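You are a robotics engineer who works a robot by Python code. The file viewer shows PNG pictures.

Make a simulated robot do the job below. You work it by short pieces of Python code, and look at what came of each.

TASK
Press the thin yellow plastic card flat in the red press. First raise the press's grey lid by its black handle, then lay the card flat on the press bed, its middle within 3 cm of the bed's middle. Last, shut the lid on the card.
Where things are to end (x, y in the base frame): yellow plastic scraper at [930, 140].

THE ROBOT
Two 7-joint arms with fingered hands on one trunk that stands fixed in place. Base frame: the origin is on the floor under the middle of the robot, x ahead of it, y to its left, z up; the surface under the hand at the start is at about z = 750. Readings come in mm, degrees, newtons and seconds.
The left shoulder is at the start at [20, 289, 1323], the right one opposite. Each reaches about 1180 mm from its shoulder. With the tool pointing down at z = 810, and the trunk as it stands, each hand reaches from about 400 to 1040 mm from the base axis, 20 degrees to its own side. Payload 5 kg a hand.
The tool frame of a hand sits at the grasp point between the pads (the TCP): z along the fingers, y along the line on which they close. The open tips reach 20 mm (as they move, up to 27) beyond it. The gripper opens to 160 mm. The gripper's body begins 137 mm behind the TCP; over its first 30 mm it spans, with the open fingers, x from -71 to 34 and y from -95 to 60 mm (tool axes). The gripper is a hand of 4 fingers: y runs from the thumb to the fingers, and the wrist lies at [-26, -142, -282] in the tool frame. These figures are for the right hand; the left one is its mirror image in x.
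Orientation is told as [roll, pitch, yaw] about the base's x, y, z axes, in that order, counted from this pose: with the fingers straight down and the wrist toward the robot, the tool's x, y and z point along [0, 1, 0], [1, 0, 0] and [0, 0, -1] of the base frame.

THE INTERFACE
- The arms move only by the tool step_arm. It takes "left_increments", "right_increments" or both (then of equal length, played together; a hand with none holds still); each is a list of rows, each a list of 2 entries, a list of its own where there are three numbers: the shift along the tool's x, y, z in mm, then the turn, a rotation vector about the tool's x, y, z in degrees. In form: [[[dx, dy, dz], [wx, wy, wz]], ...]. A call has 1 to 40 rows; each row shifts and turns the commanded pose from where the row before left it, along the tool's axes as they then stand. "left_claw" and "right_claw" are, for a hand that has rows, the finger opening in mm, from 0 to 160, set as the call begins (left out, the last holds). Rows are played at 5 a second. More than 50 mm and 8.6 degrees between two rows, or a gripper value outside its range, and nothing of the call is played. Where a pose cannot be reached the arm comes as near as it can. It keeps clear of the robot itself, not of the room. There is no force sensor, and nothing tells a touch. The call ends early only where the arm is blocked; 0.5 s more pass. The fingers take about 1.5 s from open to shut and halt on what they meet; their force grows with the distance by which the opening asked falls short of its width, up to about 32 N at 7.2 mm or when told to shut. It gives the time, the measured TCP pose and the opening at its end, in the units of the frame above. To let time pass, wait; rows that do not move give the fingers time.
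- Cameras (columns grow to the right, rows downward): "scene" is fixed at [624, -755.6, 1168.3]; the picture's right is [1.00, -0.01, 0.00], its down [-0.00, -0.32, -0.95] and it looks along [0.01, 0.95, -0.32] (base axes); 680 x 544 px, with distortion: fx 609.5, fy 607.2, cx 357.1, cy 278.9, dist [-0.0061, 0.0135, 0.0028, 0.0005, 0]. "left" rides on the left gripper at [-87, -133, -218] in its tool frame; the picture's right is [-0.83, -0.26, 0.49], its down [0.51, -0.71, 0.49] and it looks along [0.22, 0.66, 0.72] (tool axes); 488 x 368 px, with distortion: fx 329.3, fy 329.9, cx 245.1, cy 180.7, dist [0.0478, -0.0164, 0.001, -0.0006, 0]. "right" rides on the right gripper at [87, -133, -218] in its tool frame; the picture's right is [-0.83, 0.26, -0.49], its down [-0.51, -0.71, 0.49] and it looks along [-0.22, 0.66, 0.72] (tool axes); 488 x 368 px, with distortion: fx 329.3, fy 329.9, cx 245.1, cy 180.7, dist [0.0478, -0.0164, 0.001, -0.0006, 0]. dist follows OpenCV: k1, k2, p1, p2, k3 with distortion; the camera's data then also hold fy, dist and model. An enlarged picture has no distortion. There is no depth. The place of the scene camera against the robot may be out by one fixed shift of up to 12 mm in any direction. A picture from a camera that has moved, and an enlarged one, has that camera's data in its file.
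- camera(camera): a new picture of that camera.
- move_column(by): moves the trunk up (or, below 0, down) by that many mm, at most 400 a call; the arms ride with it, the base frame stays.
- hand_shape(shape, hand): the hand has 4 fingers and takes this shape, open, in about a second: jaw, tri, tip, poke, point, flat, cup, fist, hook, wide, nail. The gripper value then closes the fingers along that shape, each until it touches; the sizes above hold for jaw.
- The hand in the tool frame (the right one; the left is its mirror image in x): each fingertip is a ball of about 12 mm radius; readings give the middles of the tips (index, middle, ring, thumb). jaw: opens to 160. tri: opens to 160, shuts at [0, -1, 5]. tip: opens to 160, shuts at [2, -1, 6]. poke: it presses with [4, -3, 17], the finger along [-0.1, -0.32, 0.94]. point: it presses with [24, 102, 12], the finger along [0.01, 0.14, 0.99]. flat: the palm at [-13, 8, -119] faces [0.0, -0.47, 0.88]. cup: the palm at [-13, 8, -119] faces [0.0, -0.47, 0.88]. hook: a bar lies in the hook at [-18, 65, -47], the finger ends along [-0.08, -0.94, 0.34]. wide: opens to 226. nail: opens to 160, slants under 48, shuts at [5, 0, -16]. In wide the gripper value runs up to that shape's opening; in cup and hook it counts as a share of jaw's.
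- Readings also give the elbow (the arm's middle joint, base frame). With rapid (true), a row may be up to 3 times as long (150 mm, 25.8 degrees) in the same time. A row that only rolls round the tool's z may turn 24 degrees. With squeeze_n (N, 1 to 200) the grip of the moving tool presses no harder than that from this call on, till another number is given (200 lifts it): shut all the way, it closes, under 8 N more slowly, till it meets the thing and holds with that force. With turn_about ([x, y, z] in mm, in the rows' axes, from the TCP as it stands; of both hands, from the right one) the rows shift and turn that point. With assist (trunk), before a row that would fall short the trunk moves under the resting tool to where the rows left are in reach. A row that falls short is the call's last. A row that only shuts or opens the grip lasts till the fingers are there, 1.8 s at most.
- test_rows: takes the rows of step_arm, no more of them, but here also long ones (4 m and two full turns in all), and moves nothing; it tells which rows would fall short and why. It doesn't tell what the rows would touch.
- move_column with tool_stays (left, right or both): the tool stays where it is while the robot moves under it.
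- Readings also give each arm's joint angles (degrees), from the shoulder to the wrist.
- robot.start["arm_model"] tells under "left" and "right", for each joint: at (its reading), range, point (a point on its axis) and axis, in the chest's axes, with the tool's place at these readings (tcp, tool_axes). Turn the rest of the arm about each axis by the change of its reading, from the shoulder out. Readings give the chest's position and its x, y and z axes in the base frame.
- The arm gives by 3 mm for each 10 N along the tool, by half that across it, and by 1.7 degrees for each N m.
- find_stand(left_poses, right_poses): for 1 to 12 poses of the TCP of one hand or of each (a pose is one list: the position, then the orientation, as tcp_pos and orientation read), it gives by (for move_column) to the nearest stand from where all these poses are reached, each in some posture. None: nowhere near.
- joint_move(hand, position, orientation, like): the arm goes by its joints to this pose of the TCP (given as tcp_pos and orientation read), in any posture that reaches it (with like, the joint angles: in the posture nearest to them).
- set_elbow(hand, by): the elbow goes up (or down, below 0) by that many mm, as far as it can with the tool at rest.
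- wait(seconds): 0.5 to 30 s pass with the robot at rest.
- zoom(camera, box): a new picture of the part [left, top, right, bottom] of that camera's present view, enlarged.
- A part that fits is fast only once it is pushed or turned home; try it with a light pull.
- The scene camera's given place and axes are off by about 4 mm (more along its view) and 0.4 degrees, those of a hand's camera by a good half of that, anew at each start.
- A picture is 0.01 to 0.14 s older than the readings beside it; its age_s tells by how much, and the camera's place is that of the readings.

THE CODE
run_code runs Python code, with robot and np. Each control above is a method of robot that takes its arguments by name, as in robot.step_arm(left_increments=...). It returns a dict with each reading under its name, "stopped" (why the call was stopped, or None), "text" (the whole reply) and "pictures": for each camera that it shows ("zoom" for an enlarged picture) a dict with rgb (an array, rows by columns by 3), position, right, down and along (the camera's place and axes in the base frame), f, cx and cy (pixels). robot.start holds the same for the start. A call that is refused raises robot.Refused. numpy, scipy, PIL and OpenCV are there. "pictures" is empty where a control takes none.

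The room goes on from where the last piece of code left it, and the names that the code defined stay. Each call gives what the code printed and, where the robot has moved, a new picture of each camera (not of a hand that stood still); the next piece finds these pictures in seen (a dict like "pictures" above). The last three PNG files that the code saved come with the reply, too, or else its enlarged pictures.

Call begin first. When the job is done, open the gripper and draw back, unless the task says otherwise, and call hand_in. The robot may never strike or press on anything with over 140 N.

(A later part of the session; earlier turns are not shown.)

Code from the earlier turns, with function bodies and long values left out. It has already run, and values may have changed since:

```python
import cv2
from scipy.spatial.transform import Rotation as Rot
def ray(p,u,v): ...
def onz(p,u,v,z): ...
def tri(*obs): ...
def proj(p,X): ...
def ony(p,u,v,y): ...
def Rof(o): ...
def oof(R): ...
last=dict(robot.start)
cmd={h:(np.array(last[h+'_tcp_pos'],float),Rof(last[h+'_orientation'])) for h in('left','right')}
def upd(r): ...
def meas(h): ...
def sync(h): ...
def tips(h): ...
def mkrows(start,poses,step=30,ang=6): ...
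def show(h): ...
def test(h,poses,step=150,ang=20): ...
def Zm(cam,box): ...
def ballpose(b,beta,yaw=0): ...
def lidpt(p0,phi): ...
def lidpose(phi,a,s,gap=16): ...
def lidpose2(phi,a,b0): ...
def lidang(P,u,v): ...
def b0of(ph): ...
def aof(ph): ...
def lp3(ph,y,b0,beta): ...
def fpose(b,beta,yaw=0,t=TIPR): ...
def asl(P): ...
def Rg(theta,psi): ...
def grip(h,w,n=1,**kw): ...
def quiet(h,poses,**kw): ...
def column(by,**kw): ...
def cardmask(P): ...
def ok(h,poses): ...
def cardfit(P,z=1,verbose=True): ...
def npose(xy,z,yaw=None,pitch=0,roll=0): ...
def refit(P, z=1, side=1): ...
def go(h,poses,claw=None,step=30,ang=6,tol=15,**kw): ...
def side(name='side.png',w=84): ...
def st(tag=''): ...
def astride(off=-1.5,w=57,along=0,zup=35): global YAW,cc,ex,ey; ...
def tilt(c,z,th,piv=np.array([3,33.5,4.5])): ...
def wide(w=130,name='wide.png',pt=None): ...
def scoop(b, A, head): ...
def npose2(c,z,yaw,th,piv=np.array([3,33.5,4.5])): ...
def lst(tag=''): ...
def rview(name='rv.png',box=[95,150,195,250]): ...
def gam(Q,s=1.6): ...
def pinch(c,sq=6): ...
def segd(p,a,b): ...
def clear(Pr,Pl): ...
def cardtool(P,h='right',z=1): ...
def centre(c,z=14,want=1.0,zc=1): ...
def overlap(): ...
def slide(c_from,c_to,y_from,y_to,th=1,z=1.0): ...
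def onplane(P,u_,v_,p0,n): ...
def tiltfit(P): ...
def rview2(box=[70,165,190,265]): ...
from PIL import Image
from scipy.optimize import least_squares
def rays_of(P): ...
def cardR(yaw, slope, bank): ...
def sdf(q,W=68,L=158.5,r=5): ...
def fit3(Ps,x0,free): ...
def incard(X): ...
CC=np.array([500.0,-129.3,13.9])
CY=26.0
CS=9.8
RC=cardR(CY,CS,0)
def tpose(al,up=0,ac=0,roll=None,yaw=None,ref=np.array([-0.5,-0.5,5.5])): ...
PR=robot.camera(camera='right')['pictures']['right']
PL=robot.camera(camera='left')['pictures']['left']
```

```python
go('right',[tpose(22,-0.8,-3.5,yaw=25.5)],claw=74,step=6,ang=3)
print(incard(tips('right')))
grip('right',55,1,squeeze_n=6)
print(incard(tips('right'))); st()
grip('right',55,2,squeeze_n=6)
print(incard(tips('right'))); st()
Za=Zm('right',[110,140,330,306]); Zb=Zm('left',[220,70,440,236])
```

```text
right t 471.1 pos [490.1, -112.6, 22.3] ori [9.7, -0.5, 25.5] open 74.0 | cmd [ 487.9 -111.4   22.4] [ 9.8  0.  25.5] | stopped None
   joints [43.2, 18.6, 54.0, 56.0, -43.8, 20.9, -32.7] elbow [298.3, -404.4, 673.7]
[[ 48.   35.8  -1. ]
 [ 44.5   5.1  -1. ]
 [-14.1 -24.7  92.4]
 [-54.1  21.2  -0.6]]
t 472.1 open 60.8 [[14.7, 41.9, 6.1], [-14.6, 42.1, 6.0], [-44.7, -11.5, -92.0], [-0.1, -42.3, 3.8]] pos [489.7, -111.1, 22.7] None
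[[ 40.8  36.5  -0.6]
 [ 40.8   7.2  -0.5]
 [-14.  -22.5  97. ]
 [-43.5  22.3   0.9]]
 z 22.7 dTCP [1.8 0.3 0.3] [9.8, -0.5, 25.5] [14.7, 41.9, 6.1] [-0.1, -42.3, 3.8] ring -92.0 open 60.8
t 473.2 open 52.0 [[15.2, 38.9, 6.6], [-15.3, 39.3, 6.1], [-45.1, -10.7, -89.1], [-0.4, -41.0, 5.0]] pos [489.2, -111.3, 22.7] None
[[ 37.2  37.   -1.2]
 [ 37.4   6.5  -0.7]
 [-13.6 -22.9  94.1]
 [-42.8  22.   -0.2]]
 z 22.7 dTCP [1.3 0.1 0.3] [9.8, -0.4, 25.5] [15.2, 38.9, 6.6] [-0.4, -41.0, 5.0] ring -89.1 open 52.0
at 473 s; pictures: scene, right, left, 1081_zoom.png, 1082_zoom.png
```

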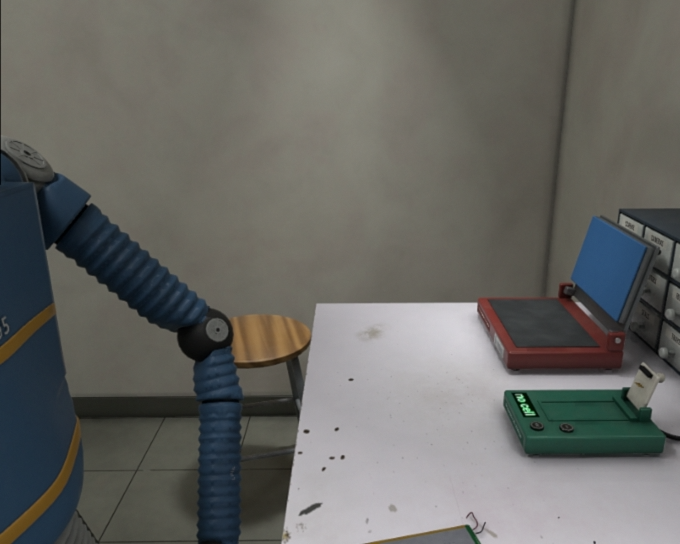

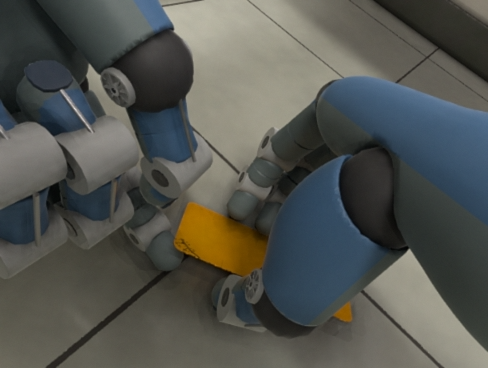

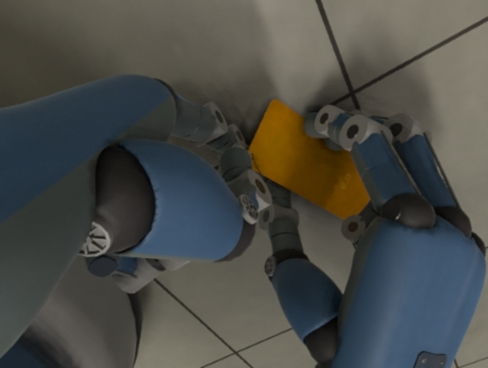

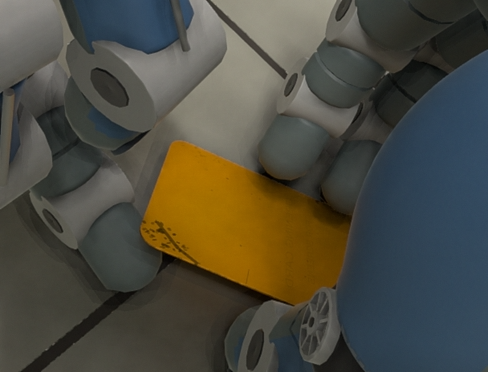

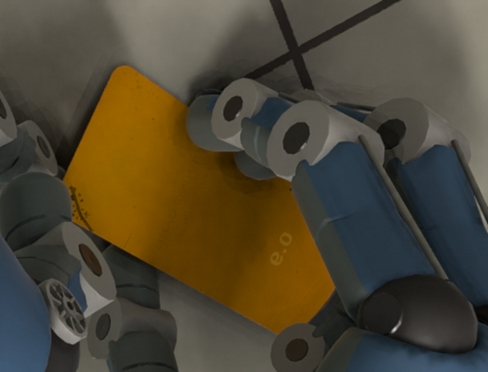

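```python
PR=robot.camera(camera='right')['pictures']['right']; PL=robot.camera(camera='left')['pictures']['left']
ZR=Zm('right',[150,170,390,351]); ZL=Zm('left',[220,70,440,236])
for b0 in (10,20,30):
    for s0 in (0,6):
        v,e_=fit3([ZR,ZL],[503,-127,14,26,s0,b0,67.3,158],[0,1,2,3,4,5]); print(v,round(e_,2))
Rc=cardR(*v[3:6])
cor=np.array([v[:3]+Rc@np.array([sx*33.6,sy*79,0]) for sx,sy in ((1,1),(-1,1),(-1,-1),(1,-1))]); print(cor)
print('right tips in card frame\n',(tips('right')-v[:3])@Rc); print('left',(tips('left')-v[:3])@Rc)
def overlay(P,cor,name,pts=None):
    im=cv2.resize(np.ascontiguousarray(P['rgb']).astype(np.uint8),None,fx=2,fy=2,interpolation=cv2.INTER_CUBIC)
    im=np.clip(im.astype(float)*1.6,0,255).astype(np.uint8)
    q=np.array([proj(P,c_) for c_ in cor])*2+0.5
    cv2.polylines(im,[np.round(q).astype(np.int32)],True,(255,0,0),1)
    if pts is not None:
        for X in pts:
            q=proj(P,X)*2+.5; rr=12*P['f']*2/((X-P['position'])@P['along']); cv2.circle(im,(int(q[0]),int(q[1])),int(rr),(0,255,255),1)
    Image.fromarray(im).save(name)
allt=np.vstack([tips('right')[[0,1,3]],tips('left')[:1]])
overlay(ZR,cor,'r.png',allt); overlay(ZL,cor,'l.png',allt)
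```

```text
[ 502.8 -128.2   17.2   25.8    1.6   24.5   67.3  158. ] 0.75
[ 502.8 -128.2   17.2   25.8    1.6   24.5   67.3  158. ] 0.75
[ 502.8 -128.2   17.2   25.8    1.6   24.5   67.3  158. ] 0.75
[ 502.8 -128.2   17.2   25.8    1.6   24.5   67.3  158. ] 0.75
[ 502.8 -128.2   17.2   25.8    1.6   24.5   67.3  158. ] 0.75
[ 502.8 -128.2   17.2   25.8    1.6   24.5   67.3  158. ] 0.75
[[ 495.9  -43.4    5.5]
 [ 441.1  -70.7   33.4]
 [ 509.8 -212.9   29. ]
 [ 564.5 -185.7    1.1]]
right tips in card frame
 [[ 30.7  37.1  14.9]
 [ 32.5   6.8  11.5]
 [-50.9 -36.   71.9]
 [-41.6  21.8 -19.4]]
left [[ -26.8   77.6  -19. ]
 [ -97.   146.6   91.9]
 [-120.3  162.8   87.1]
 [ -38.4   99.6   43.1]]
at 473 s; pictures: r.png, l.png
```

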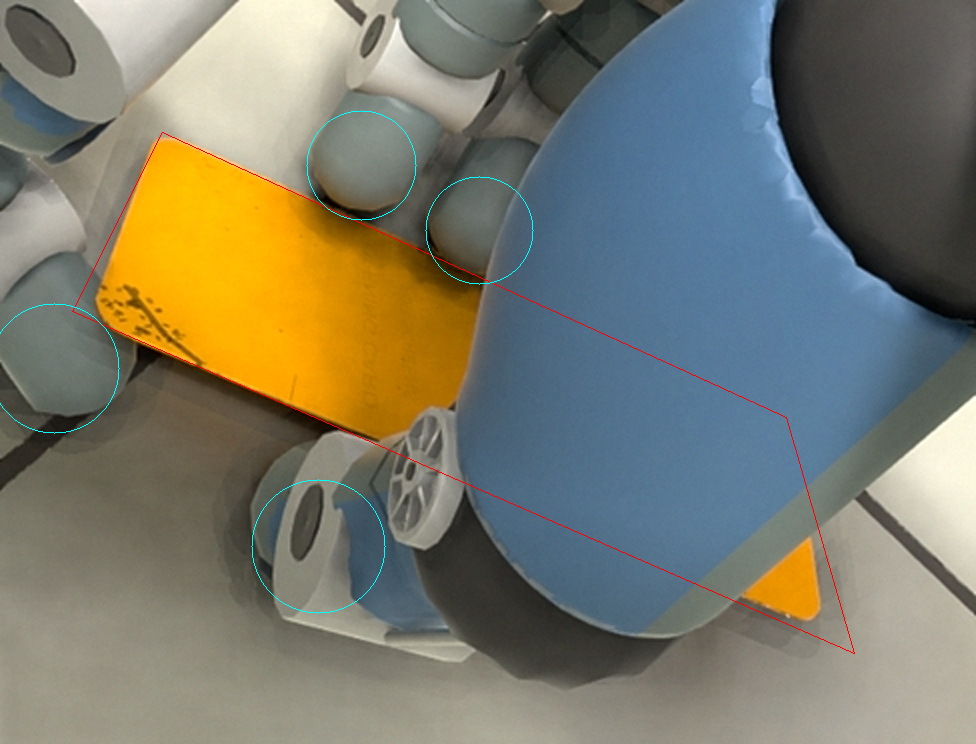

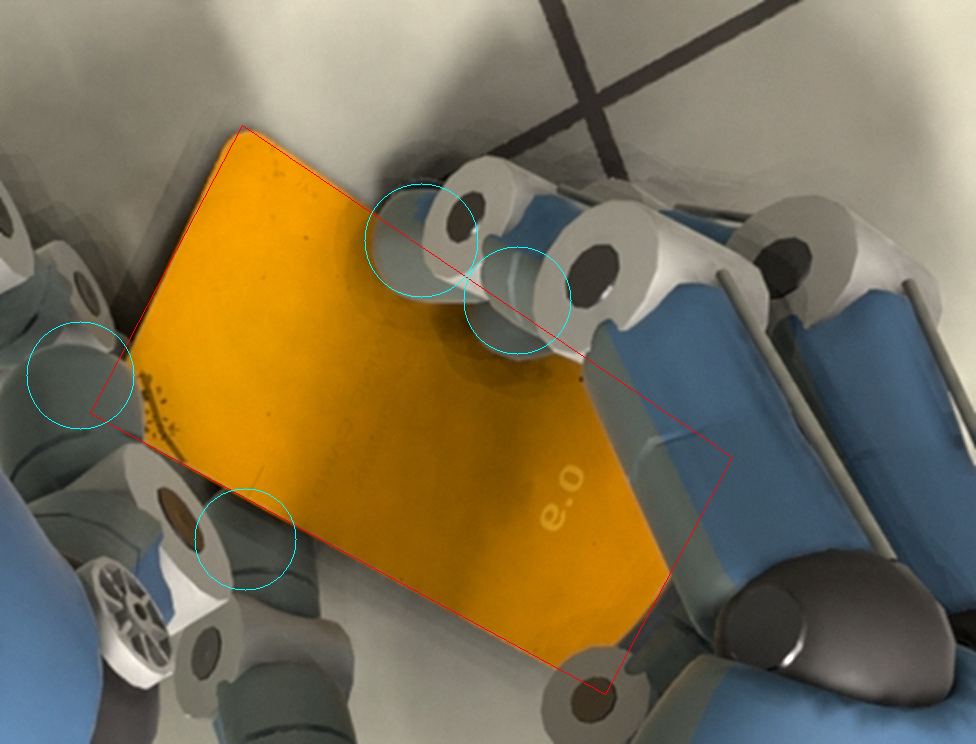

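```python
FY=25.8; F0=np.array([500,-129.3,0.]); RF=cardR(FY,0,0)
def inF(X): return (np.array(X)-F0)@RF
def fpos(a,l,z,roll=0,pitch=0,ref=np.array([-0.3,-0.5,6.2])):
    R=Rot.from_euler('z',FY,degrees=True).as_matrix()@Rof([roll,pitch,0]); return (F0+RF@np.array([a,l,z])-R@ref,R)
def ts(tag=''):
    T=inF(tips('right'))[[0,1,3]]; print(tag,'idx',T[0],'mid',T[1],'thumb',T[2],'open',last['right_opening'],'dTCP',(meas('right')[0]-cmd['right'][0])@RF)
print(inF(cmd['right'][0]+cmd['right'][1]@np.array([-0.3,-0.5,6.2]))); ts('now')
go('right',[fpos(-3.5,21,15.3,roll=0.5)],step=5,ang=2); ts('level')
a_=-3.5
for w_ in (49,43,37):
    a_+=2.7
    go('right',[fpos(a_,21,15.3,roll=0.5)],claw=w_,step=5,ang=2,squeeze_n=6); ts(str(w_))
ZR=Zm('right',[150,170,390,351]); ZL=Zm('left',[220,70,440,236])
v,e_=fit3([ZR,ZL],[503,-127,17,26,0,25,67.3,158],[0,1,2,3,4,5]); print(v,round(e_,2),inF(v[:3]))
```

```text
[-3.6 22.1 16.2]
now idx [37.1 36.8 19.1] mid [37.4  6.7 14.4] thumb [-42.9  21.6  17.4] open 52.0 dTCP [ 1.2 -0.5  0.3]
right t 474.8 pos [489.9, -110.7, 22.5] ori [0.7, -0.4, 25.8] open 54.8 | cmd [ 488.1 -111.5   21.5] [ 0.5  0.  25.8] | stopped None
   joints [47.2, 13.7, 43.8, 59.4, -23.4, 31.5, -47.2] elbow [322.5, -372.0, 681.9]
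level idx [37.9 36.4 16.4] mid [39.3  5.9 16.8] thumb [-41.4  20.8  17.6] open 54.8 dTCP [ 2.  -0.1  1. ]
right t 475.5 pos [491.6, -109.5, 22.5] ori [0.8, -0.3, 25.9] open 47.5 | cmd [ 490.5 -110.3   21.5] [ 0.5  0.  25.8] | stopped None
   joints [47.4, 13.4, 43.7, 59.1, -22.9, 31.1, -47.3] elbow [328.6, -371.6, 679.2]
49 idx [36.1 36.4 16.7] mid [37.9  6.9 16.2] thumb [-34.2  21.3  17.8] open 47.5 dTCP [1.4 0.2 1. ]
right t 476.4 pos [493.4, -109.3, 21.0] ori [0.8, -0.3, 25.9] open 40.3 | cmd [ 492.9 -109.1   21.5] [ 0.5  0.  25.8] | stopped None
   joints [47.3, 13.2, 43.7, 58.6, -22.9, 30.8, -47.2] elbow [328.9, -368.3, 682.1]
43 idx [33.2 35.8 15.2] mid [33.8  6.1 15.3] thumb [-28.6  21.8  17. ] open 40.3 dTCP [ 0.4 -0.4 -0.5]
right t 477.2 pos [497.2, -108.2, 20.6] ori [0.8, -0.3, 25.8] open 34.1 | cmd [ 495.3 -108.    21.5] [ 0.5  0.  25.8] | stopped None
   joints [47.3, 12.9, 43.7, 58.1, -22.8, 30.5, -47.1] elbow [326.5, -366.5, 680.2]
37 idx [34.9 34.4 14.7] mid [35.5  5.3 14.3] thumb [-21.3  20.6  15.5] open 34.1 dTCP [ 1.6 -1.  -0.9]
[ 504.4 -128.3   20.2   25.1    4.6   41.6   67.3  158. ] 1.54 [ 4.4 -1.  20.2]
at 477 s; pictures: scene, right, 1096_zoom.png, 1097_zoom.png
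```

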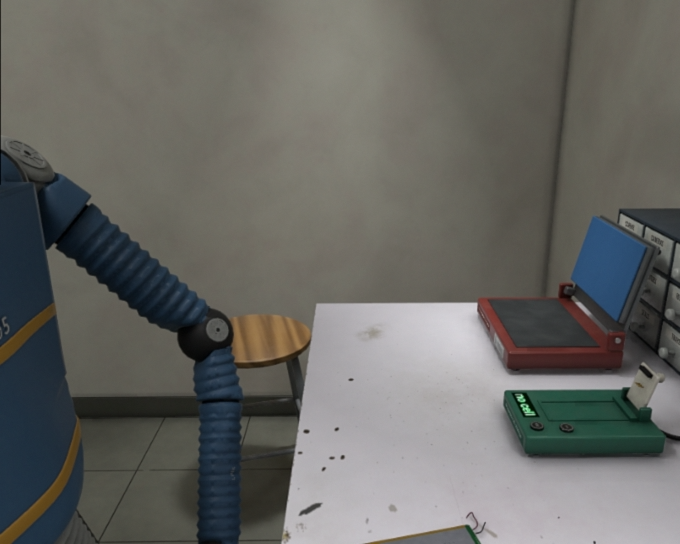

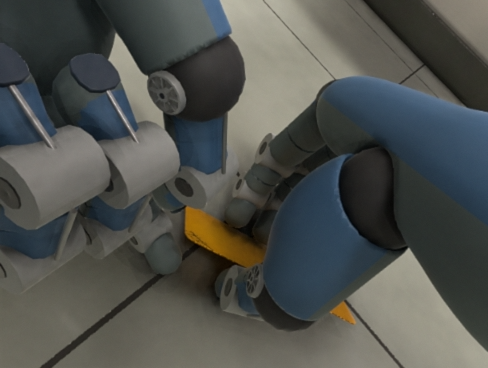

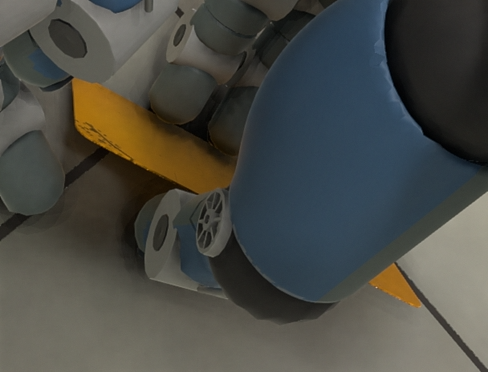

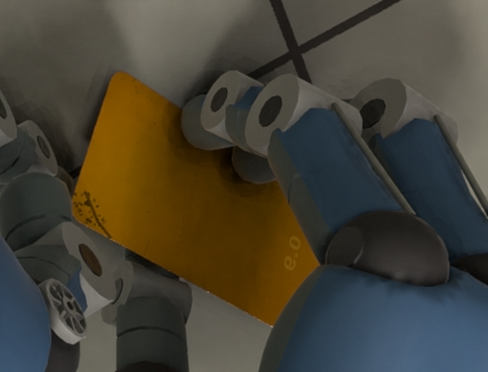

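```python
z_=15.3
for w_ in (31,25,19):
    a_+=2.5; z_+=0.6
    go('right',[fpos(a_,21,z_,roll=0.0)],claw=w_,step=5,ang=2,squeeze_n=6); ts(str(w_))
ZR=Zm('right',[150,170,390,351]); ZL=Zm('left',[220,70,440,236])
v,e_=fit3([ZR,ZL],[510,-124,28,26,0,60,67.3,158],[0,1,2,3,4,5]); print(v,round(e_,2),inF(v[:3]))
```

```text
right t 478.5 pos [499.6, -105.2, 21.1] ori [0.2, -0.2, 25.8] open 31.9 | cmd [ 497.6 -106.8   22.1] [ 0.   0.  25.8] | stopped None
   joints [47.6, 12.4, 43.2, 58.2, -21.5, 31.2, -48.0] elbow [327.4, -361.1, 683.8]
31 idx [38.  36.8 14.3] mid [37.9  7.3 14.8] thumb [-18.9  22.1  16.1] open 31.9 dTCP [ 2.5  0.6 -1. ]
right t 479.5 pos [500.7, -103.6, 22.1] ori [0.2, -0.2, 25.8] open 25.9 | cmd [ 499.8 -105.7   22.7] [ 0.   0.  25.8] | stopped None
   joints [47.7, 12.3, 43.2, 58.1, -21.3, 31.1, -48.1] elbow [331.7, -361.9, 681.9]
25 idx [34.5 37.8 15.7] mid [37.   7.7 17.3] thumb [-10.1  23.1  19.1] open 25.9 dTCP [ 1.7  1.5 -0.6]
right t 480.4 pos [503.5, -102.9, 23.7] ori [0.2, -0.2, 25.8] open 22.3 | cmd [ 502.1 -104.6   23.3] [ 0.   0.  25.8] | stopped None
   joints [47.8, 12.1, 43.1, 58.0, -21.0, 31.0, -48.2] elbow [331.9, -362.7, 681.4]
19 idx [35.3 36.9 17.6] mid [36.8  7.2 18.5] thumb [-4.4 22.8 20.2] open 22.3 dTCP [2.  0.9 0.4]
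[ 510.2 -122.7   38.1   23.6    1.4   64.1   67.3  158. ] 2.6 [12.1  1.5 38.1]
at 480 s; pictures: scene, right, 1105_zoom.png, 1106_zoom.png
```

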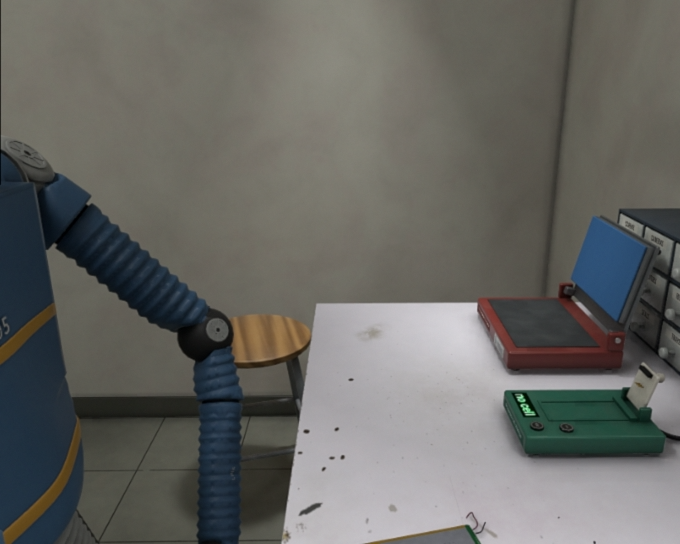

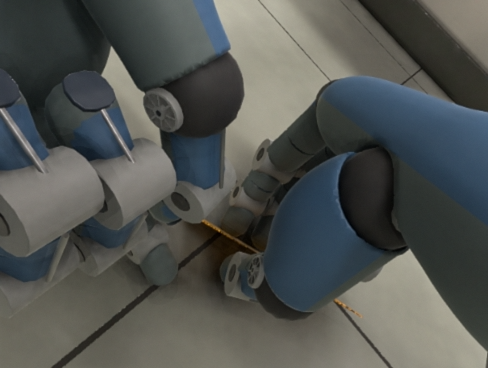

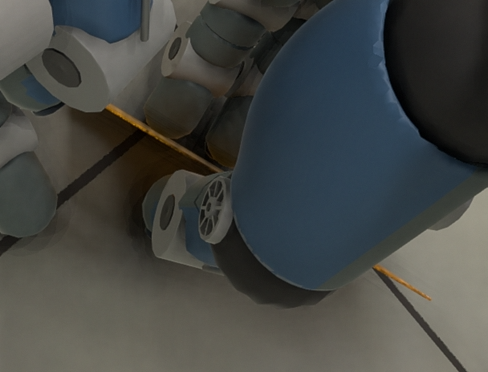

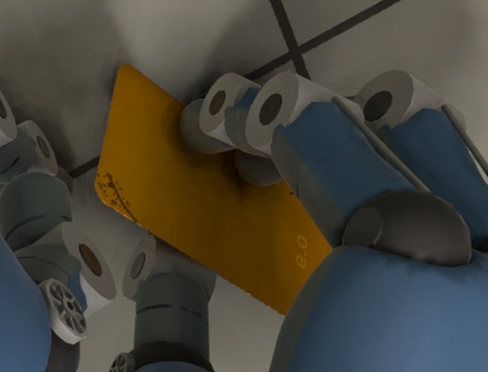

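```python
pL,RL=cmd['left']
go('left',[(pL+np.array([0,25,15]),RL),(pL+np.array([15,70,60]),RL)],step=15)
for w_ in (13,7):
    a_+=1.5; z_+=0.4
    go('right',[fpos(a_,21,z_,roll=0.0)],claw=w_,step=5,ang=2,squeeze_n=6); ts(str(w_))
grip('right',0,2,squeeze_n=6); ts('shut')
ZR=Zm('right',[150,170,390,351]); ZL=Zm('left',[220,100,488,302])
```

```text
left t 482.3 pos [432.4, -32.0, 166.6] ori [-0.1, 73.1, 93.9] open 0.0 | cmd [433.1 -31.2 170.5] [ 0. 73. 94.] | stopped None
   joints [53.7, 21.6, 50.5, 76.6, -158.5, -2.0, -148.8] elbow [351.6, 429.2, 728.5]
right t 483.1 pos [504.7, -102.5, 24.4] ori [0.2, -0.2, 25.8] open 14.9 | cmd [ 503.4 -104.    23.7] [ 0.   0.  25.8] | stopped None
   joints [47.9, 11.9, 43.0, 57.7, -20.8, 30.8, -48.2] elbow [331.4, -355.3, 682.5]
13 idx [35.3 36.9 17.9] mid [34.6  6.9 18.2] thumb [-1.9 22.7 20.5] open 14.9 dTCP [1.8 0.8 0.7]
right t 484.0 pos [505.0, -102.4, 24.9] ori [0.1, -0.2, 25.8] open 10.8 | cmd [ 504.8 -103.3   24.1] [ 0.   0.  25.8] | stopped None
   joints [48.0, 11.9, 43.0, 57.8, -20.7, 30.8, -48.2] elbow [329.3, -356.1, 682.8]
7 idx [31.8 37.4 19.3] mid [31.3  6.7 19.6] thumb [ 2.8 22.7 22.3] open 10.8 dTCP [0.6 0.7 0.8]
t 485.2 open 4.2 [[14.9, 13.9, 6.3], [-14.5, 13.0, 6.3], [-45.4, -11.0, -93.6], [0.6, -11.0, 4.8]] pos [504.9, -102.3, 25.7] None
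shut idx [30.1 37.1 19.5] mid [29.2  7.7 19.4] thumb [ 5.2 22.8 20.9] open 4.2 dTCP [0.6 0.9 1.6]
at 485 s; pictures: scene, right, left, 1115_zoom.png, 1116_zoom.png
```

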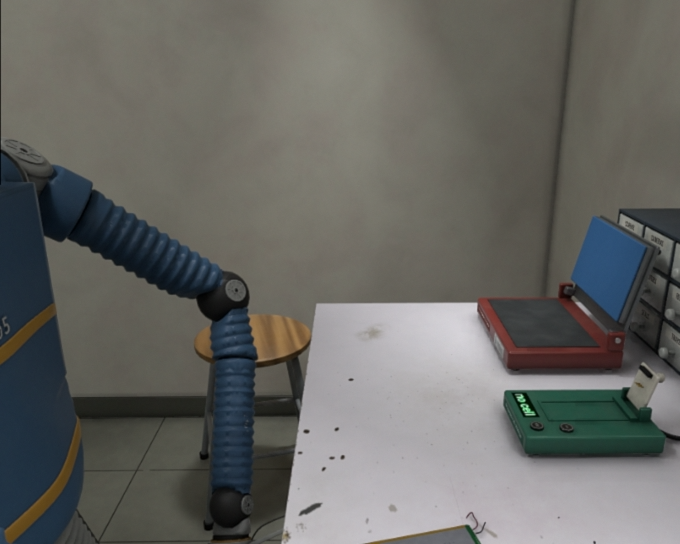

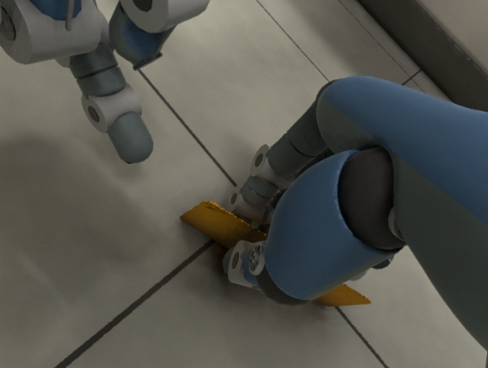

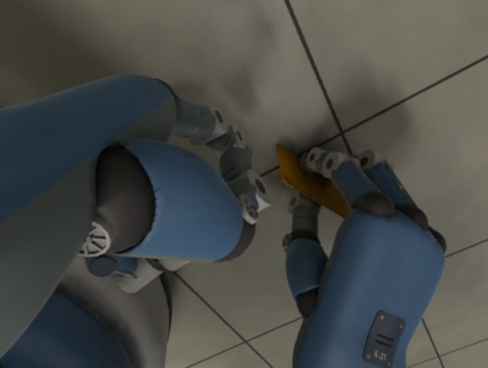

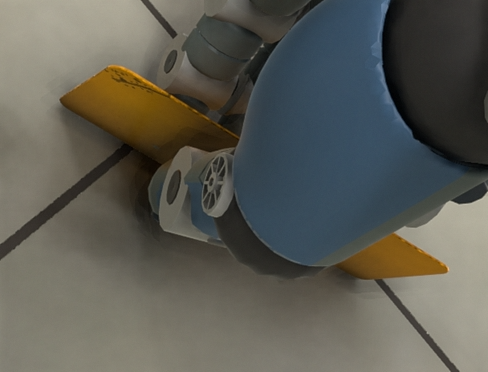

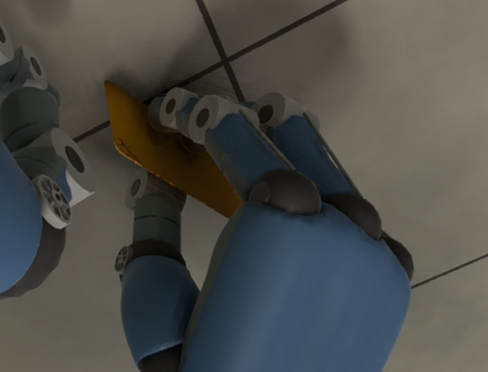

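```python
grip('right',0,2,squeeze_n=12); ts('12N')
go('right',[fpos(a_,21,z_+25)],step=6); ts('lift')
robot.wait(seconds=1.0)
ZR=Zm('right',[150,170,390,351]); ZL=Zm('left',[220,100,488,302])
```

```text
t 486.1 open 4.6 [[15.4, 10.9, 5.2], [-15.6, 11.4, 4.5], [-44.6, -7.0, -103.3], [-0.3, -10.1, 3.7]] pos [505.6, -100.9, 23.8] None
12N idx [28.3 38.5 18.7] mid [28.8  7.5 19.3] thumb [ 7.3 22.8 20.1] open 4.6 dTCP [ 1.8  1.8 -0.3]
right t 487.7 pos [505.2, -102.7, 48.9] ori [0.1, -0.4, 25.8] open 4.5 | cmd [ 504.8 -103.3   49.1] [ 0.   0.  25.8] | stopped None
   joints [51.5, 13.5, 41.7, 64.3, -17.9, 33.6, -50.1] elbow [348.3, -371.2, 704.4]
lift idx [27.2 37.1 43.8] mid [27.7  6.1 44.5] thumb [ 6.2 21.4 45.1] open 4.5 dTCP [ 0.7  0.4 -0.2]
at 489 s; pictures: scene, right, 1122_zoom.png, 1123_zoom.png
```

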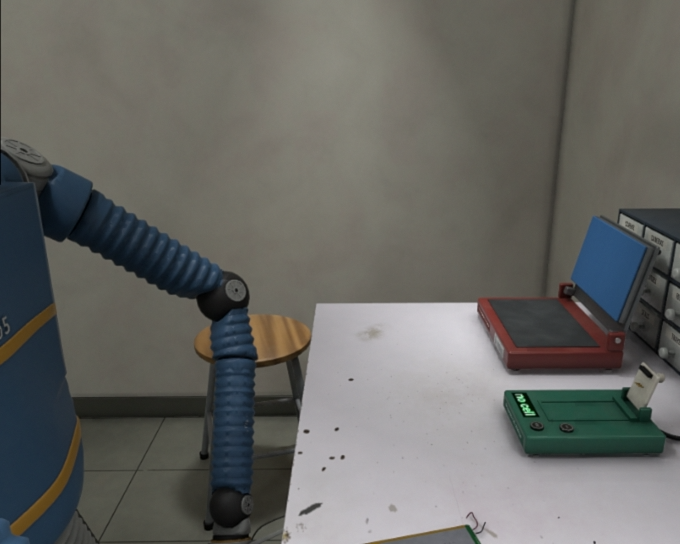

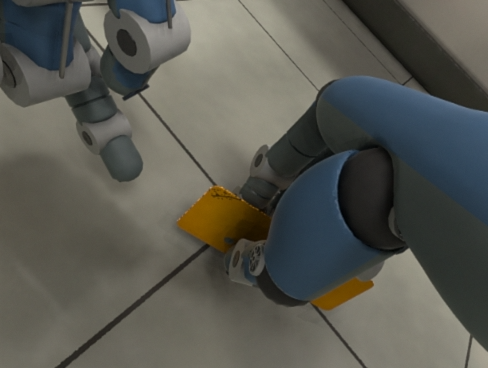

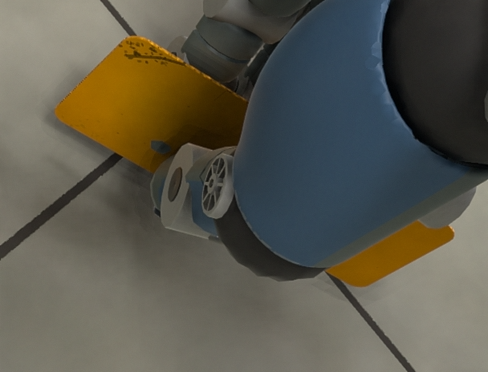

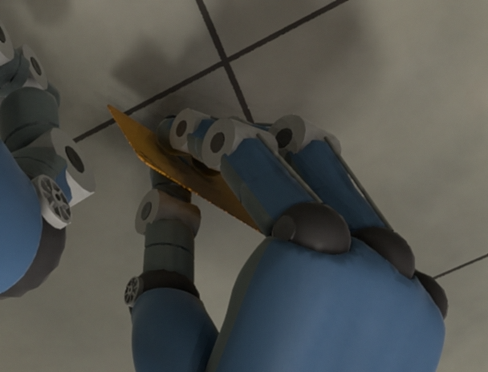

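```python
def cardinhand(Ps,x0=None):
    # card axes in tool frame: long = tool x, across = tool z ; params: centre xyz, rotvec deg
    p,R=meas('right')
    RD=[rays_of(P) for P in Ps]
    def corners(x):
        Rc=Rot.from_rotvec(np.radians(x[3:6])).as_matrix()
        loc=[]
        for sx,sz,a0 in ((1,1,0),(-1,1,90),(-1,-1,180),(1,-1,270)):
            for t in np.radians(np.linspace(a0,a0+90,4)): loc.append([sx*(79-4)+4*np.cos(t),0,sz*(33.6-4)+4*np.sin(t)])
        return p+(x[:3]+np.array(loc)@Rc.T)@R.T
    cps=[]
    for P in Ps:
        m=cardmask(P); cs,_=cv2.findContours(m,cv2.RETR_EXTERNAL,cv2.CHAIN_APPROX_NONE)
        A=max(cv2.contourArea(k) for k in cs); cps.append(np.vstack([k[:,0,:] for k in cs if cv2.contourArea(k)>0.05*A])[::2].astype(float))
    def res(x):
        C=corners(x); out=[]
        for P,cp in zip(Ps,cps):
            q=np.array([proj(P,c_) for c_ in C]).astype(np.float32); sc=((C.mean(0)-P['position'])@P['along'])/P['f']
            a=q; b=np.roll(q,-1,0); d=b-a
            t=np.clip(((cp[:,None]-a)*d).sum(2)/((d*d).sum(1)+1e-9),0,1)
            out.append(np.linalg.norm(cp[:,None]-(a+t[...,None]*d),axis=2).min(1)*sc)
        return np.concatenate(out)
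    s=least_squares(res,np.array([-22,0,-10,0,0,0.] if x0 is None else x0,float),loss='cauchy',f_scale=0.7,diff_step=None,x_scale=1.0,jac='3-point') if False else least_squares(lambda x:res(x-1000),np.array([-22,0,-10,0,0,0.] if x0 is None else x0,float)+1000,loss='cauchy',f_scale=0.7,diff_step=5e-5)
    x=s.x-1000
    return x,np.median(np.abs(s.fun)),corners(x)
ZR=Zm('right',[150,170,390,351]); ZL=Zm('left',[220,100,488,302])
for x0 in ([-22,0,-10,0,0,0.],[-22,3,-12,10,0,0.]):
    xh,e_,C_=cardinhand([ZR,ZL],x0); print(xh,round(e_,2))
overlay(ZR,C_,'r.png',tips('right')[[0,1,3]]); overlay(ZL,C_,'l.png',tips('right')[[0,1,3]])
robot.wait(seconds=6.0)
ZR2=Zm('right',[150,170,390,351])
m1=cardmask(ZR); m2=cardmask(ZR2); print(m1.sum(),m2.sum(),(m1^m2).sum(),np.argwhere(m1).mean(0),np.argwhere(m2).mean(0))
```

```text
[-22.1   5.6 -10.4   3.4   2.8  -0.2] 1.34
[-22.1   5.6 -10.4   3.4   2.8  -0.2] 1.34
17226 17510 584 [132.8 195.7] [134.2 198. ]
at 495 s; pictures: scene, r.png, l.png
```

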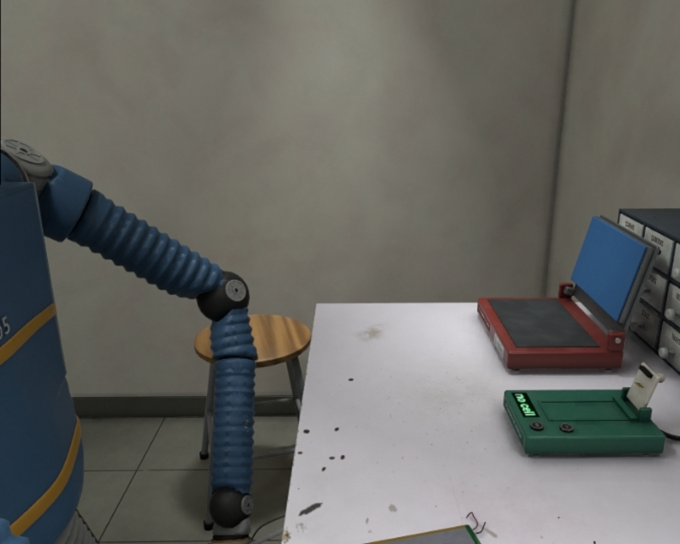

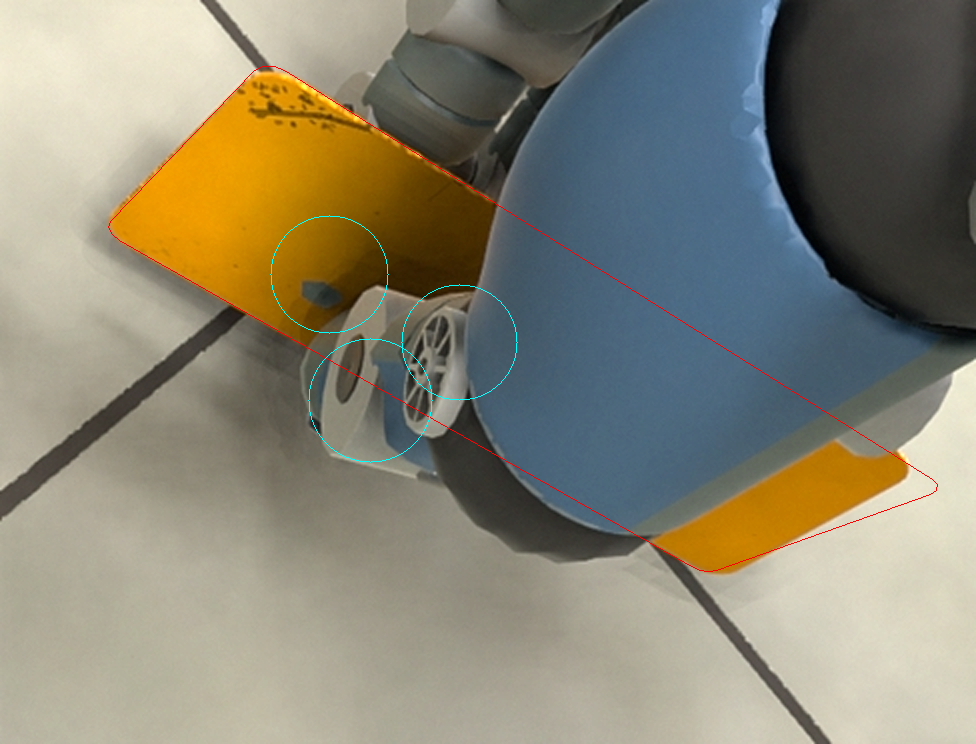

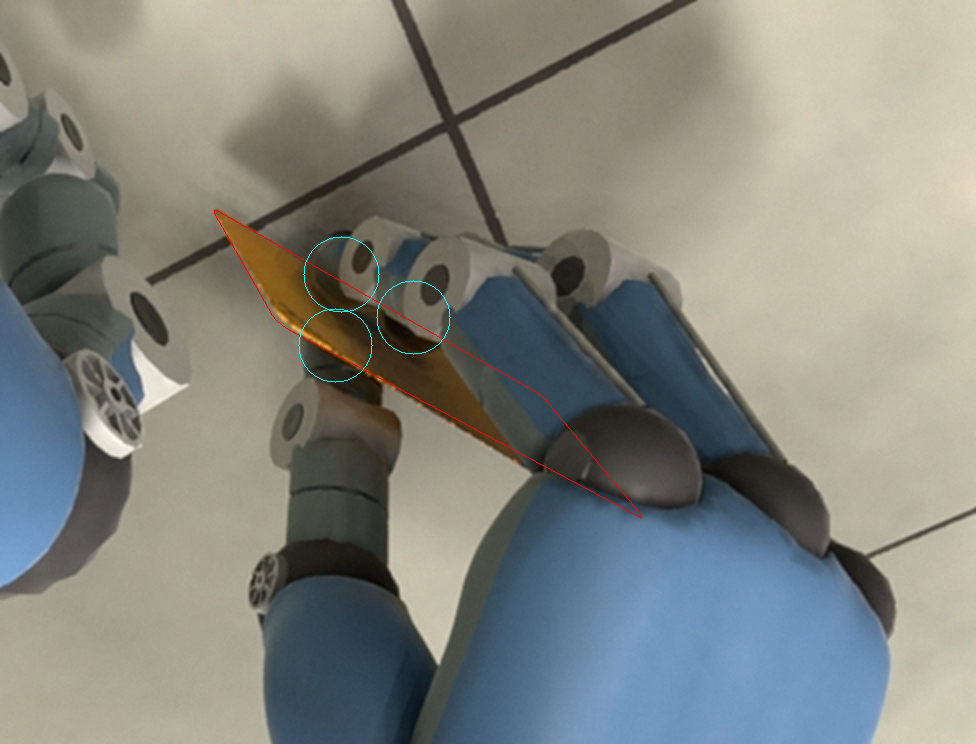

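```python
def PZ(p,o): return (np.array(p,float),Rof(o))
def ext(h,P):
    s=1 if h=='right' else -1
    pts={'wrist':[-26*s,-142,-282],'cam':[87*s,-133,-218],'knuck':[-15*s,70,-110],'tipP':[24*s,100,0],'tcp':[0,0,0]}
    return {k:np.round(P[0]+P[1]@np.array(v,float)).astype(int).tolist() for k,v in pts.items()}
pathR=[PZ([495,-130,90],[0,0,24]),PZ([460,-220,170],[0,5,10]),PZ([430,-280,250],[0,12,0])]
print(ok('right',pathR))
pathL=[PZ([440,40,200],[0,60,80]),PZ([450,140,220],[0,35,45]),PZ([440,230,240],[0,15,10]),PZ([410,280,250],[0,15,0])]
print(ok('left',pathL))
for P_ in pathL: print(ext('left',P_))
for P_ in pathR: print(ext('right',P_))
```

```text
(True, 'every row is in reach\nright fingertips at the last pose, as now bent (base frame): [[443.0, -265.0, 241.0], [442.0, -295.0, 242.0], [446.0, -326.0, 351.0], [421.0, -280.0, 249.0]]')
(False, 'left hand would fall short: row 7, 8 (row 7: joint 5, 7 at its end (1 is at the shoulder); short by 16.0 mm and 7.0 degrees; another posture of the arm reaches the last pose; with assist the robot looks for a place from which the rows are in reach)\nleft fingertips at the last pose, as now bent (base frame): [[507.0, 256.0, 222.0], [423.0, 297.0, 337.0], [421.0, 325.0, 346.0], [467.0, 251.0, 276.0]]')
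{'wrist': [444, 215, 464], 'cam': [547, 145, 424], 'knuck': [448, 171, 194], 'tipP': [472, 85, 113], 'tcp': [440, 40, 200]}
{'wrist': [464, 191, 532], 'cam': [523, 90, 475], 'knuck': [525, 236, 270], 'tipP': [525, 181, 163], 'tcp': [450, 140, 220]}
{'wrist': [372, 244, 549], 'cam': [384, 132, 485], 'knuck': [532, 261, 328], 'tipP': [539, 223, 214], 'tcp': [440, 230, 240]}
{'wrist': [346, 306, 559], 'cam': [338, 193, 495], 'knuck': [506, 295, 338], 'tipP': [507, 256, 224], 'tcp': [410, 280, 250]}
{'wrist': [376, -212, 372], 'cam': [338, -105, 308], 'knuck': [565, -115, 200], 'tipP': [577, -67, 90], 'tcp': [495, -130, 90]}
{'wrist': [349, -266, 463], 'cam': [333, -154, 399], 'knuck': [541, -221, 273], 'tipP': [554, -179, 161], 'tcp': [460, -220, 170]}
{'wrist': [350, -306, 555], 'cam': [345, -193, 491], 'knuck': [521, -295, 343], 'tipP': [528, -256, 229], 'tcp': [430, -280, 250]}
at 495 s; pictures: scene
```

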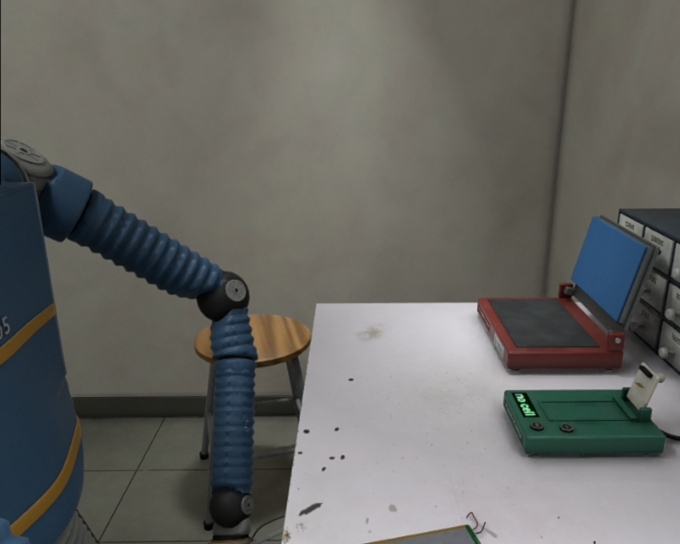

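```python
go('right',[PZ([495,-130,90],[0,0,24]),PZ([460,-220,170],[0,5,10]),PZ([415,-290,250],[0,15,0])],step=25,ang=4)
print(last['right_fingertips'],last['right_opening'])
cands=[[PZ([440,30,190],[0,45,85]),PZ([450,120,210],[0,25,60]),PZ([440,220,240],[0,15,20]),PZ([400,290,250],[0,15,0])],
[PZ([440,30,180],[0,40,90]),PZ([450,120,200],[0,15,60]),PZ([440,220,240],[0,12,20]),PZ([400,290,250],[0,15,0])],
[PZ([440,0,170],[0,55,94]),PZ([450,80,170],[0,25,80]),PZ([450,180,200],[0,10,30]),PZ([400,290,250],[0,15,0])]]
for c_ in cands:
    o_=ok('left',c_); print(o_[0],o_[1][:200])
```

```text
right t 497.9 pos [416.6, -290.5, 251.2] ori [0.4, 14.9, 0.3] open 3.0 | cmd [ 415. -290.  250.] [ 0. 15.  0.] | stopped None
   joints [78.0, 39.9, 34.0, 110.7, 12.3, 47.2, -58.2] elbow [362.9, -560.0, 899.5]
[[15.7, 12.7, 5.6], [-15.6, 11.4, 4.5], [-45.5, -5.7, -102.3], [-0.3, -10.1, 3.7]] 3.0
False left hand would fall short: row 8 (row 8: joint 5, 7 at its end (1 is at the shoulder); short by 64.0 mm and 16.0 degrees; another posture of the arm reaches the last pose; with assist the robot looks
False left hand would fall short: row 8, 9 (row 8: joint 5, 7 at its end (1 is at the shoulder); short by 23.0 mm and 6.0 degrees; another posture of the arm reaches the last pose; with assist the robot loo
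False left hand would fall short: row 8 (row 8: joint 5, 7 at its end (1 is at the shoulder); short by 67.0 mm and 16.0 degrees; another posture of the arm reaches the last pose; with assist the robot looks
at 498 s; pictures: scene, right
```

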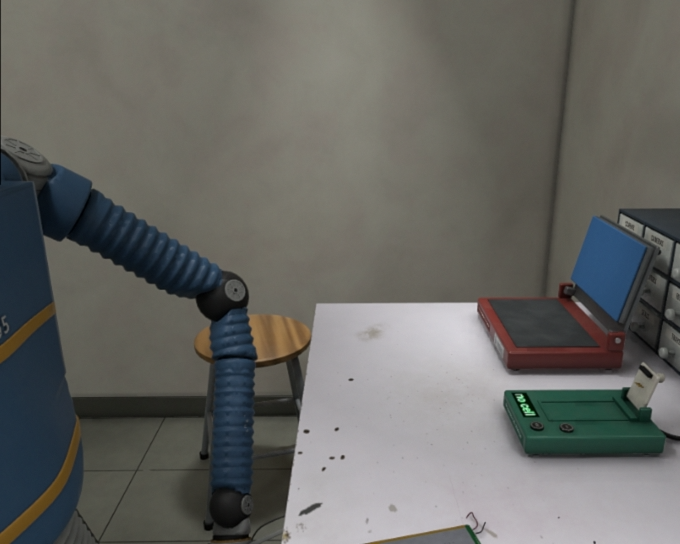

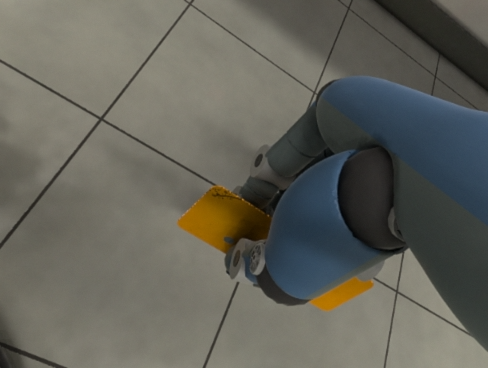

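```python
AM=robot.start['arm_model']; print(AM['left']); print([k for k in last.keys()]); print({k:last[k] for k in last if 'chest' in k})
```

```text
{'at': [149.92, 10.96, -5.28, 116.92, -8.46, 4.81, -3.7], 'range': [[-66.0, 170.0], [-23.0, 147.0], [-147.0, 147.0], [2.0, 144.0], [-164.0, 164.0], [-115.0, 115.0], [-172.0, 172.0]], 'point': [[10.8, 206.8, 1.2], [10.8, 287.6, 1.3], [76.0, 313.0, 115.8], [257.9, 375.3, 365.3], [358.1, 382.0, 272.8], [510.7, 380.7, 37.2], [544.4, 380.8, -6.3]], 'axis': [[0.0, -1.0, -0.0011], [-0.8688, -0.0006, 0.4952], [-0.4861, -0.1892, -0.8532], [-0.1738, 0.9777, -0.1178], [-0.5436, 0.0045, 0.8393], [0.051, -0.998, 0.0384], [-0.6119, -0.0009, 0.7909]], 'slides': [False, False, False, False, False, False, False], 'tcp': [656.7, 354.7, -243.0], 'tool_axes': [[0.0, 1.0, 0.0011], [0.9999, 0.0, 0.0127], [0.0127, 0.0011, -0.9999]]}
['stopped', 'text', 'time', 'left_tcp_pos', 'left_orientation', 'left_opening', 'left_shape', 'left_fingertips', 'left_joint angles', 'left_elbow', 'right_tcp_pos', 'right_orientation', 'right_opening', 'right_shape', 'right_fingertips', 'right_joint angles', 'right_elbow', 'trunk travel left (down, up)', 'chest position', 'chest axes', 'pictures', 'arm_model', "left joints allow a turn about the tool's z of", "right joints allow a turn about the tool's z of", 'left hand out of reach, approached as far as the arm can']
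{'chest position': [5.9, -0.2, 999.4], 'chest axes': [[1.0, 0.0001, -0.006], [-0.0001, 1.0, 0.0011], [0.006, -0.0011, 1.0]]}
at 498 s; pictures: none, as the robot has not moved
```

```python
def fk(h,q,full=False):
    M=AM[h]; pts=np.array(M['point'],float); ax=np.array(M['axis'],float); p=np.array(M['tcp'],float); R=np.array(M['tool_axes'],float).T
    for i in range(7):
        Q=Rot.from_rotvec(ax[i]/np.linalg.norm(ax[i])*np.radians(q[i]-M['at'][i])).as_matrix(); o=pts[i].copy()
        pts[i+1:]=o+(pts[i+1:]-o)@Q.T; ax[i+1:]=ax[i+1:]@Q.T; p=o+Q@(p-o); R=Q@R
    C=np.array(last['chest axes']).T; c=np.array(last['chest position'])
    R=Rot.from_matrix(C@R).as_matrix()
    return (c+C@p,R,c+pts@C.T) if full else (c+C@p,R)
q0=np.array(last['left_joint angles']); P_=fk('left',q0); print(P_[0],oof(P_[1]),last['left_tcp_pos'],last['left_orientation'])
q1=np.array([78.0,39.9,34.0,110.7,12.3,47.2,-58.2])
for t in np.linspace(0,1,9):
    P_=fk('left',q0+(q1-q0)*t,True); print(round(t,2),P_[0],oof(P_[1]),'elbow',P_[2][3],ext('left',P_[:2]))
```

```text
[429.7 -31.9 171.8] [-1.8 73.1 92.1] [432.2, -32.0, 166.6] [0.0, 73.3, 93.8]
0.0 [429.7 -31.9 171.8] [-1.8 73.1 92.1] elbow [345.9 427.  730. ] {'wrist': [386, 194, 389], 'cam': [503, 144, 363], 'knuck': [407, 92, 137], 'tipP': [453, -1, 76], 'tcp': [430, -32, 172]}
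0.12 [442.4 -18.6 199. ] [ 55.   62.7 169.1] elbow [354.2 444.7 750.7] {'wrist': [387, 212, 409], 'cam': [499, 203, 342], 'knuck': [360, 80, 171], 'tipP': [417, 0, 101], 'tcp': [442, -19, 199]}
0.25 [460.7   2.7 221.3] [  62.6   41.3 -160.5] elbow [360.7 462.1 772. ] {'wrist': [387, 229, 430], 'cam': [462, 251, 326], 'knuck': [341, 57, 223], 'tipP': [399, -7, 139], 'tcp': [461, 3, 221]}
0.38 [479.3  33.3 236.8] [  57.    20.8 -138.2] elbow [365.2 479.2 793.6] {'wrist': [384, 246, 451], 'cam': [406, 277, 327], 'knuck': [355, 35, 280], 'tipP': [406, -14, 183], 'tcp': [479, 33, 237]}
0.5 [492.9  73.2 245.7] [  45.3    4.6 -114.7] elbow [367.7 496.1 815.3] {'wrist': [379, 262, 473], 'cam': [349, 277, 348], 'knuck': [399, 32, 328], 'tipP': [437, -9, 221], 'tcp': [493, 73, 246]}
0.62 [496.9 121.1 249.4] [ 29.6  -4.4 -87.5] elbow [368.4 512.6 837. ] {'wrist': [373, 277, 496], 'cam': [307, 257, 385], 'knuck': [458, 58, 358], 'tipP': [480, 20, 245], 'tcp': [497, 121, 249]}
0.75 [487.1 175.1 250. ] [ 13.7  -4.4 -58.1] elbow [367.  528.7 858.4] {'wrist': [365, 292, 518], 'cam': [294, 228, 430], 'knuck': [510, 117, 366], 'tipP': [520, 78, 252], 'tcp': [487, 175, 250]}
0.88 [459.8 232.5 250.8] [  2.6   3.3 -29. ] elbow [363.8 544.4 879.5] {'wrist': [356, 305, 541], 'cam': [307, 206, 472], 'knuck': [531, 204, 357], 'tipP': [535, 163, 244], 'tcp': [460, 232, 251]}
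1.0 [412.3 289.2 256.1] [-0.2 14.5 -0.1] elbow [358.6 559.6 899.9] {'wrist': [345, 316, 565], 'cam': [338, 203, 501], 'knuck': [508, 304, 345], 'tipP': [509, 265, 231], 'tcp': [412, 289, 256]}
at 498 s; pictures: none, as the robot has not moved
```

```python
qm=q0.copy(); qm[5]=18; qm[4]=-150; qm[6]=-143
path=[fk('left',qm)]+[fk('left',qm+(q1-qm)*t) for t in np.linspace(0,1,13)[1:]]
for P_ in path[:3]: print(ext('left',P_))
o_=ok('left',path); print(o_)
if o_[0]: go('left',path,step=30,ang=7)
```

```text
{'wrist': [386, 194, 389], 'cam': [499, 144, 348], 'knuck': [358, 18, 182], 'tipP': [400, -87, 142], 'tcp': [406, -87, 244]}
{'wrist': [387, 206, 402], 'cam': [495, 180, 334], 'knuck': [351, 14, 211], 'tipP': [405, -82, 163], 'tcp': [436, -73, 260]}
{'wrist': [387, 218, 416], 'cam': [478, 211, 323], 'knuck': [352, 9, 244], 'tipP': [414, -76, 184], 'tcp': [465, -53, 271]}
(True, 'every row is in reach\nleft fingertips at the last pose, as now bent (base frame): [[509.0, 265.0, 229.0], [424.0, 307.0, 343.0], [422.0, 335.0, 352.0], [469.0, 260.0, 283.0]]')
left t 506.5 pos [412.6, 288.6, 255.6] ori [-0.4, 14.1, -0.2] open 0.0 | cmd [412.3 289.2 256.1] [-0.2 14.5 -0.1] | stopped None
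   joints [49.3, 55.0, 74.0, 112.4, 15.4, 54.9, -89.5] elbow [227.3, 637.9, 806.9]
at 507 s; pictures: scene, left
```

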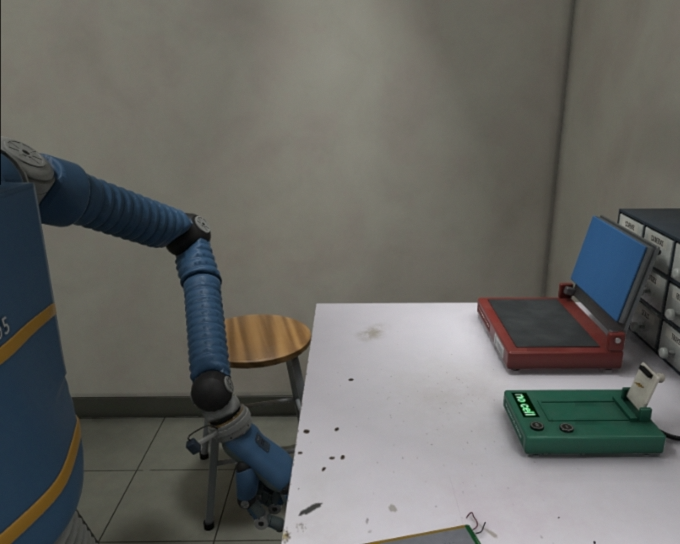

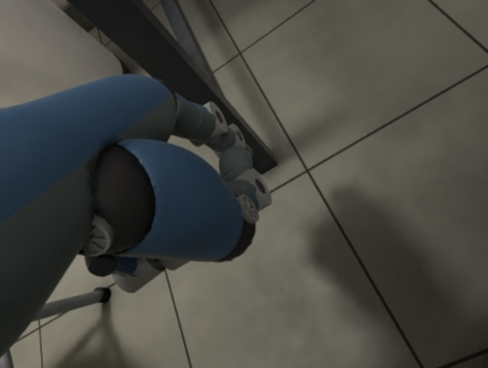

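```python
go('left',[PZ([385,300,260],[0,18,0])],step=20)
column(330)
show('left'); show('right'); print(last['chest position'],last['right_fingertips'],last['right_opening'])
print(tips('left')); print(ext('right',meas('right')))
```

```text
left t 507.5 pos [385.9, 298.3, 258.2] ori [-0.3, 17.6, -0.2] open 0.0 | cmd [385. 300. 260.] [ 0. 18.  0.] | stopped None
   joints [50.5, 56.6, 72.2, 113.9, 19.2, 54.5, -91.3] elbow [222.7, 642.5, 815.4]
left t 512.2 pos [385.0, 298.8, 587.7] ori [-0.2, 17.7, -0.2] open 0.0 | cmd [385.  298.8 587.7] [-0.2 17.7 -0.2] | stopped None
   joints [50.3, 56.8, 72.5, 114.1, 19.3, 54.7, -91.6] elbow [224.2, 646.9, 1144.6]
right t 512.2 pos [416.6, -288.9, 579.9] ori [0.2, 15.1, 0.2] open 4.1 | cmd [ 416.6 -288.9  579.9] [ 0.2 15.1  0.2] | stopped None
   joints [78.3, 40.0, 34.0, 111.2, 12.8, 47.4, -58.7] elbow [362.1, -562.5, 1226.4]
[-330.0, 360.0] [7.1, 0.9, 1325.3] None
left t 512.2 pos [385.0, 298.8, 587.7] ori [-0.2, 17.7, -0.2] open 0.0 | cmd [385.  298.8 587.7] [-0.2 17.7 -0.2] | stopped None
   joints [50.3, 56.8, 72.5, 114.1, 19.3, 54.7, -91.6] elbow [224.2, 646.9, 1144.6]
right t 512.2 pos [416.6, -288.9, 579.9] ori [0.2, 15.1, 0.2] open 4.1 | cmd [ 416.6 -288.9  579.9] [ 0.2 15.1  0.2] | stopped None
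   joints [78.3, 40.0, 34.0, 111.2, 12.8, 47.4, -58.7] elbow [362.1, -562.5, 1226.4]
[7.1, 0.9, 1325.3] [[15.7, 12.7, 5.6], [-16.6, 10.6, 5.2], [-45.5, -5.7, -102.3], [-0.3, -10.1, 3.7]] 4.1
[[479.9 275.1 557.7]
 [401.8 316.5 676.8]
 [399.9 344.8 685.4]
 [442.8 268.7 613. ]]
{'wrist': [353, -316, 889], 'cam': [345, -203, 825], 'knuck': [513, -304, 668], 'tipP': [513, -265, 554], 'tcp': [417, -289, 580]}
at 512 s; pictures: scene, right, left
```

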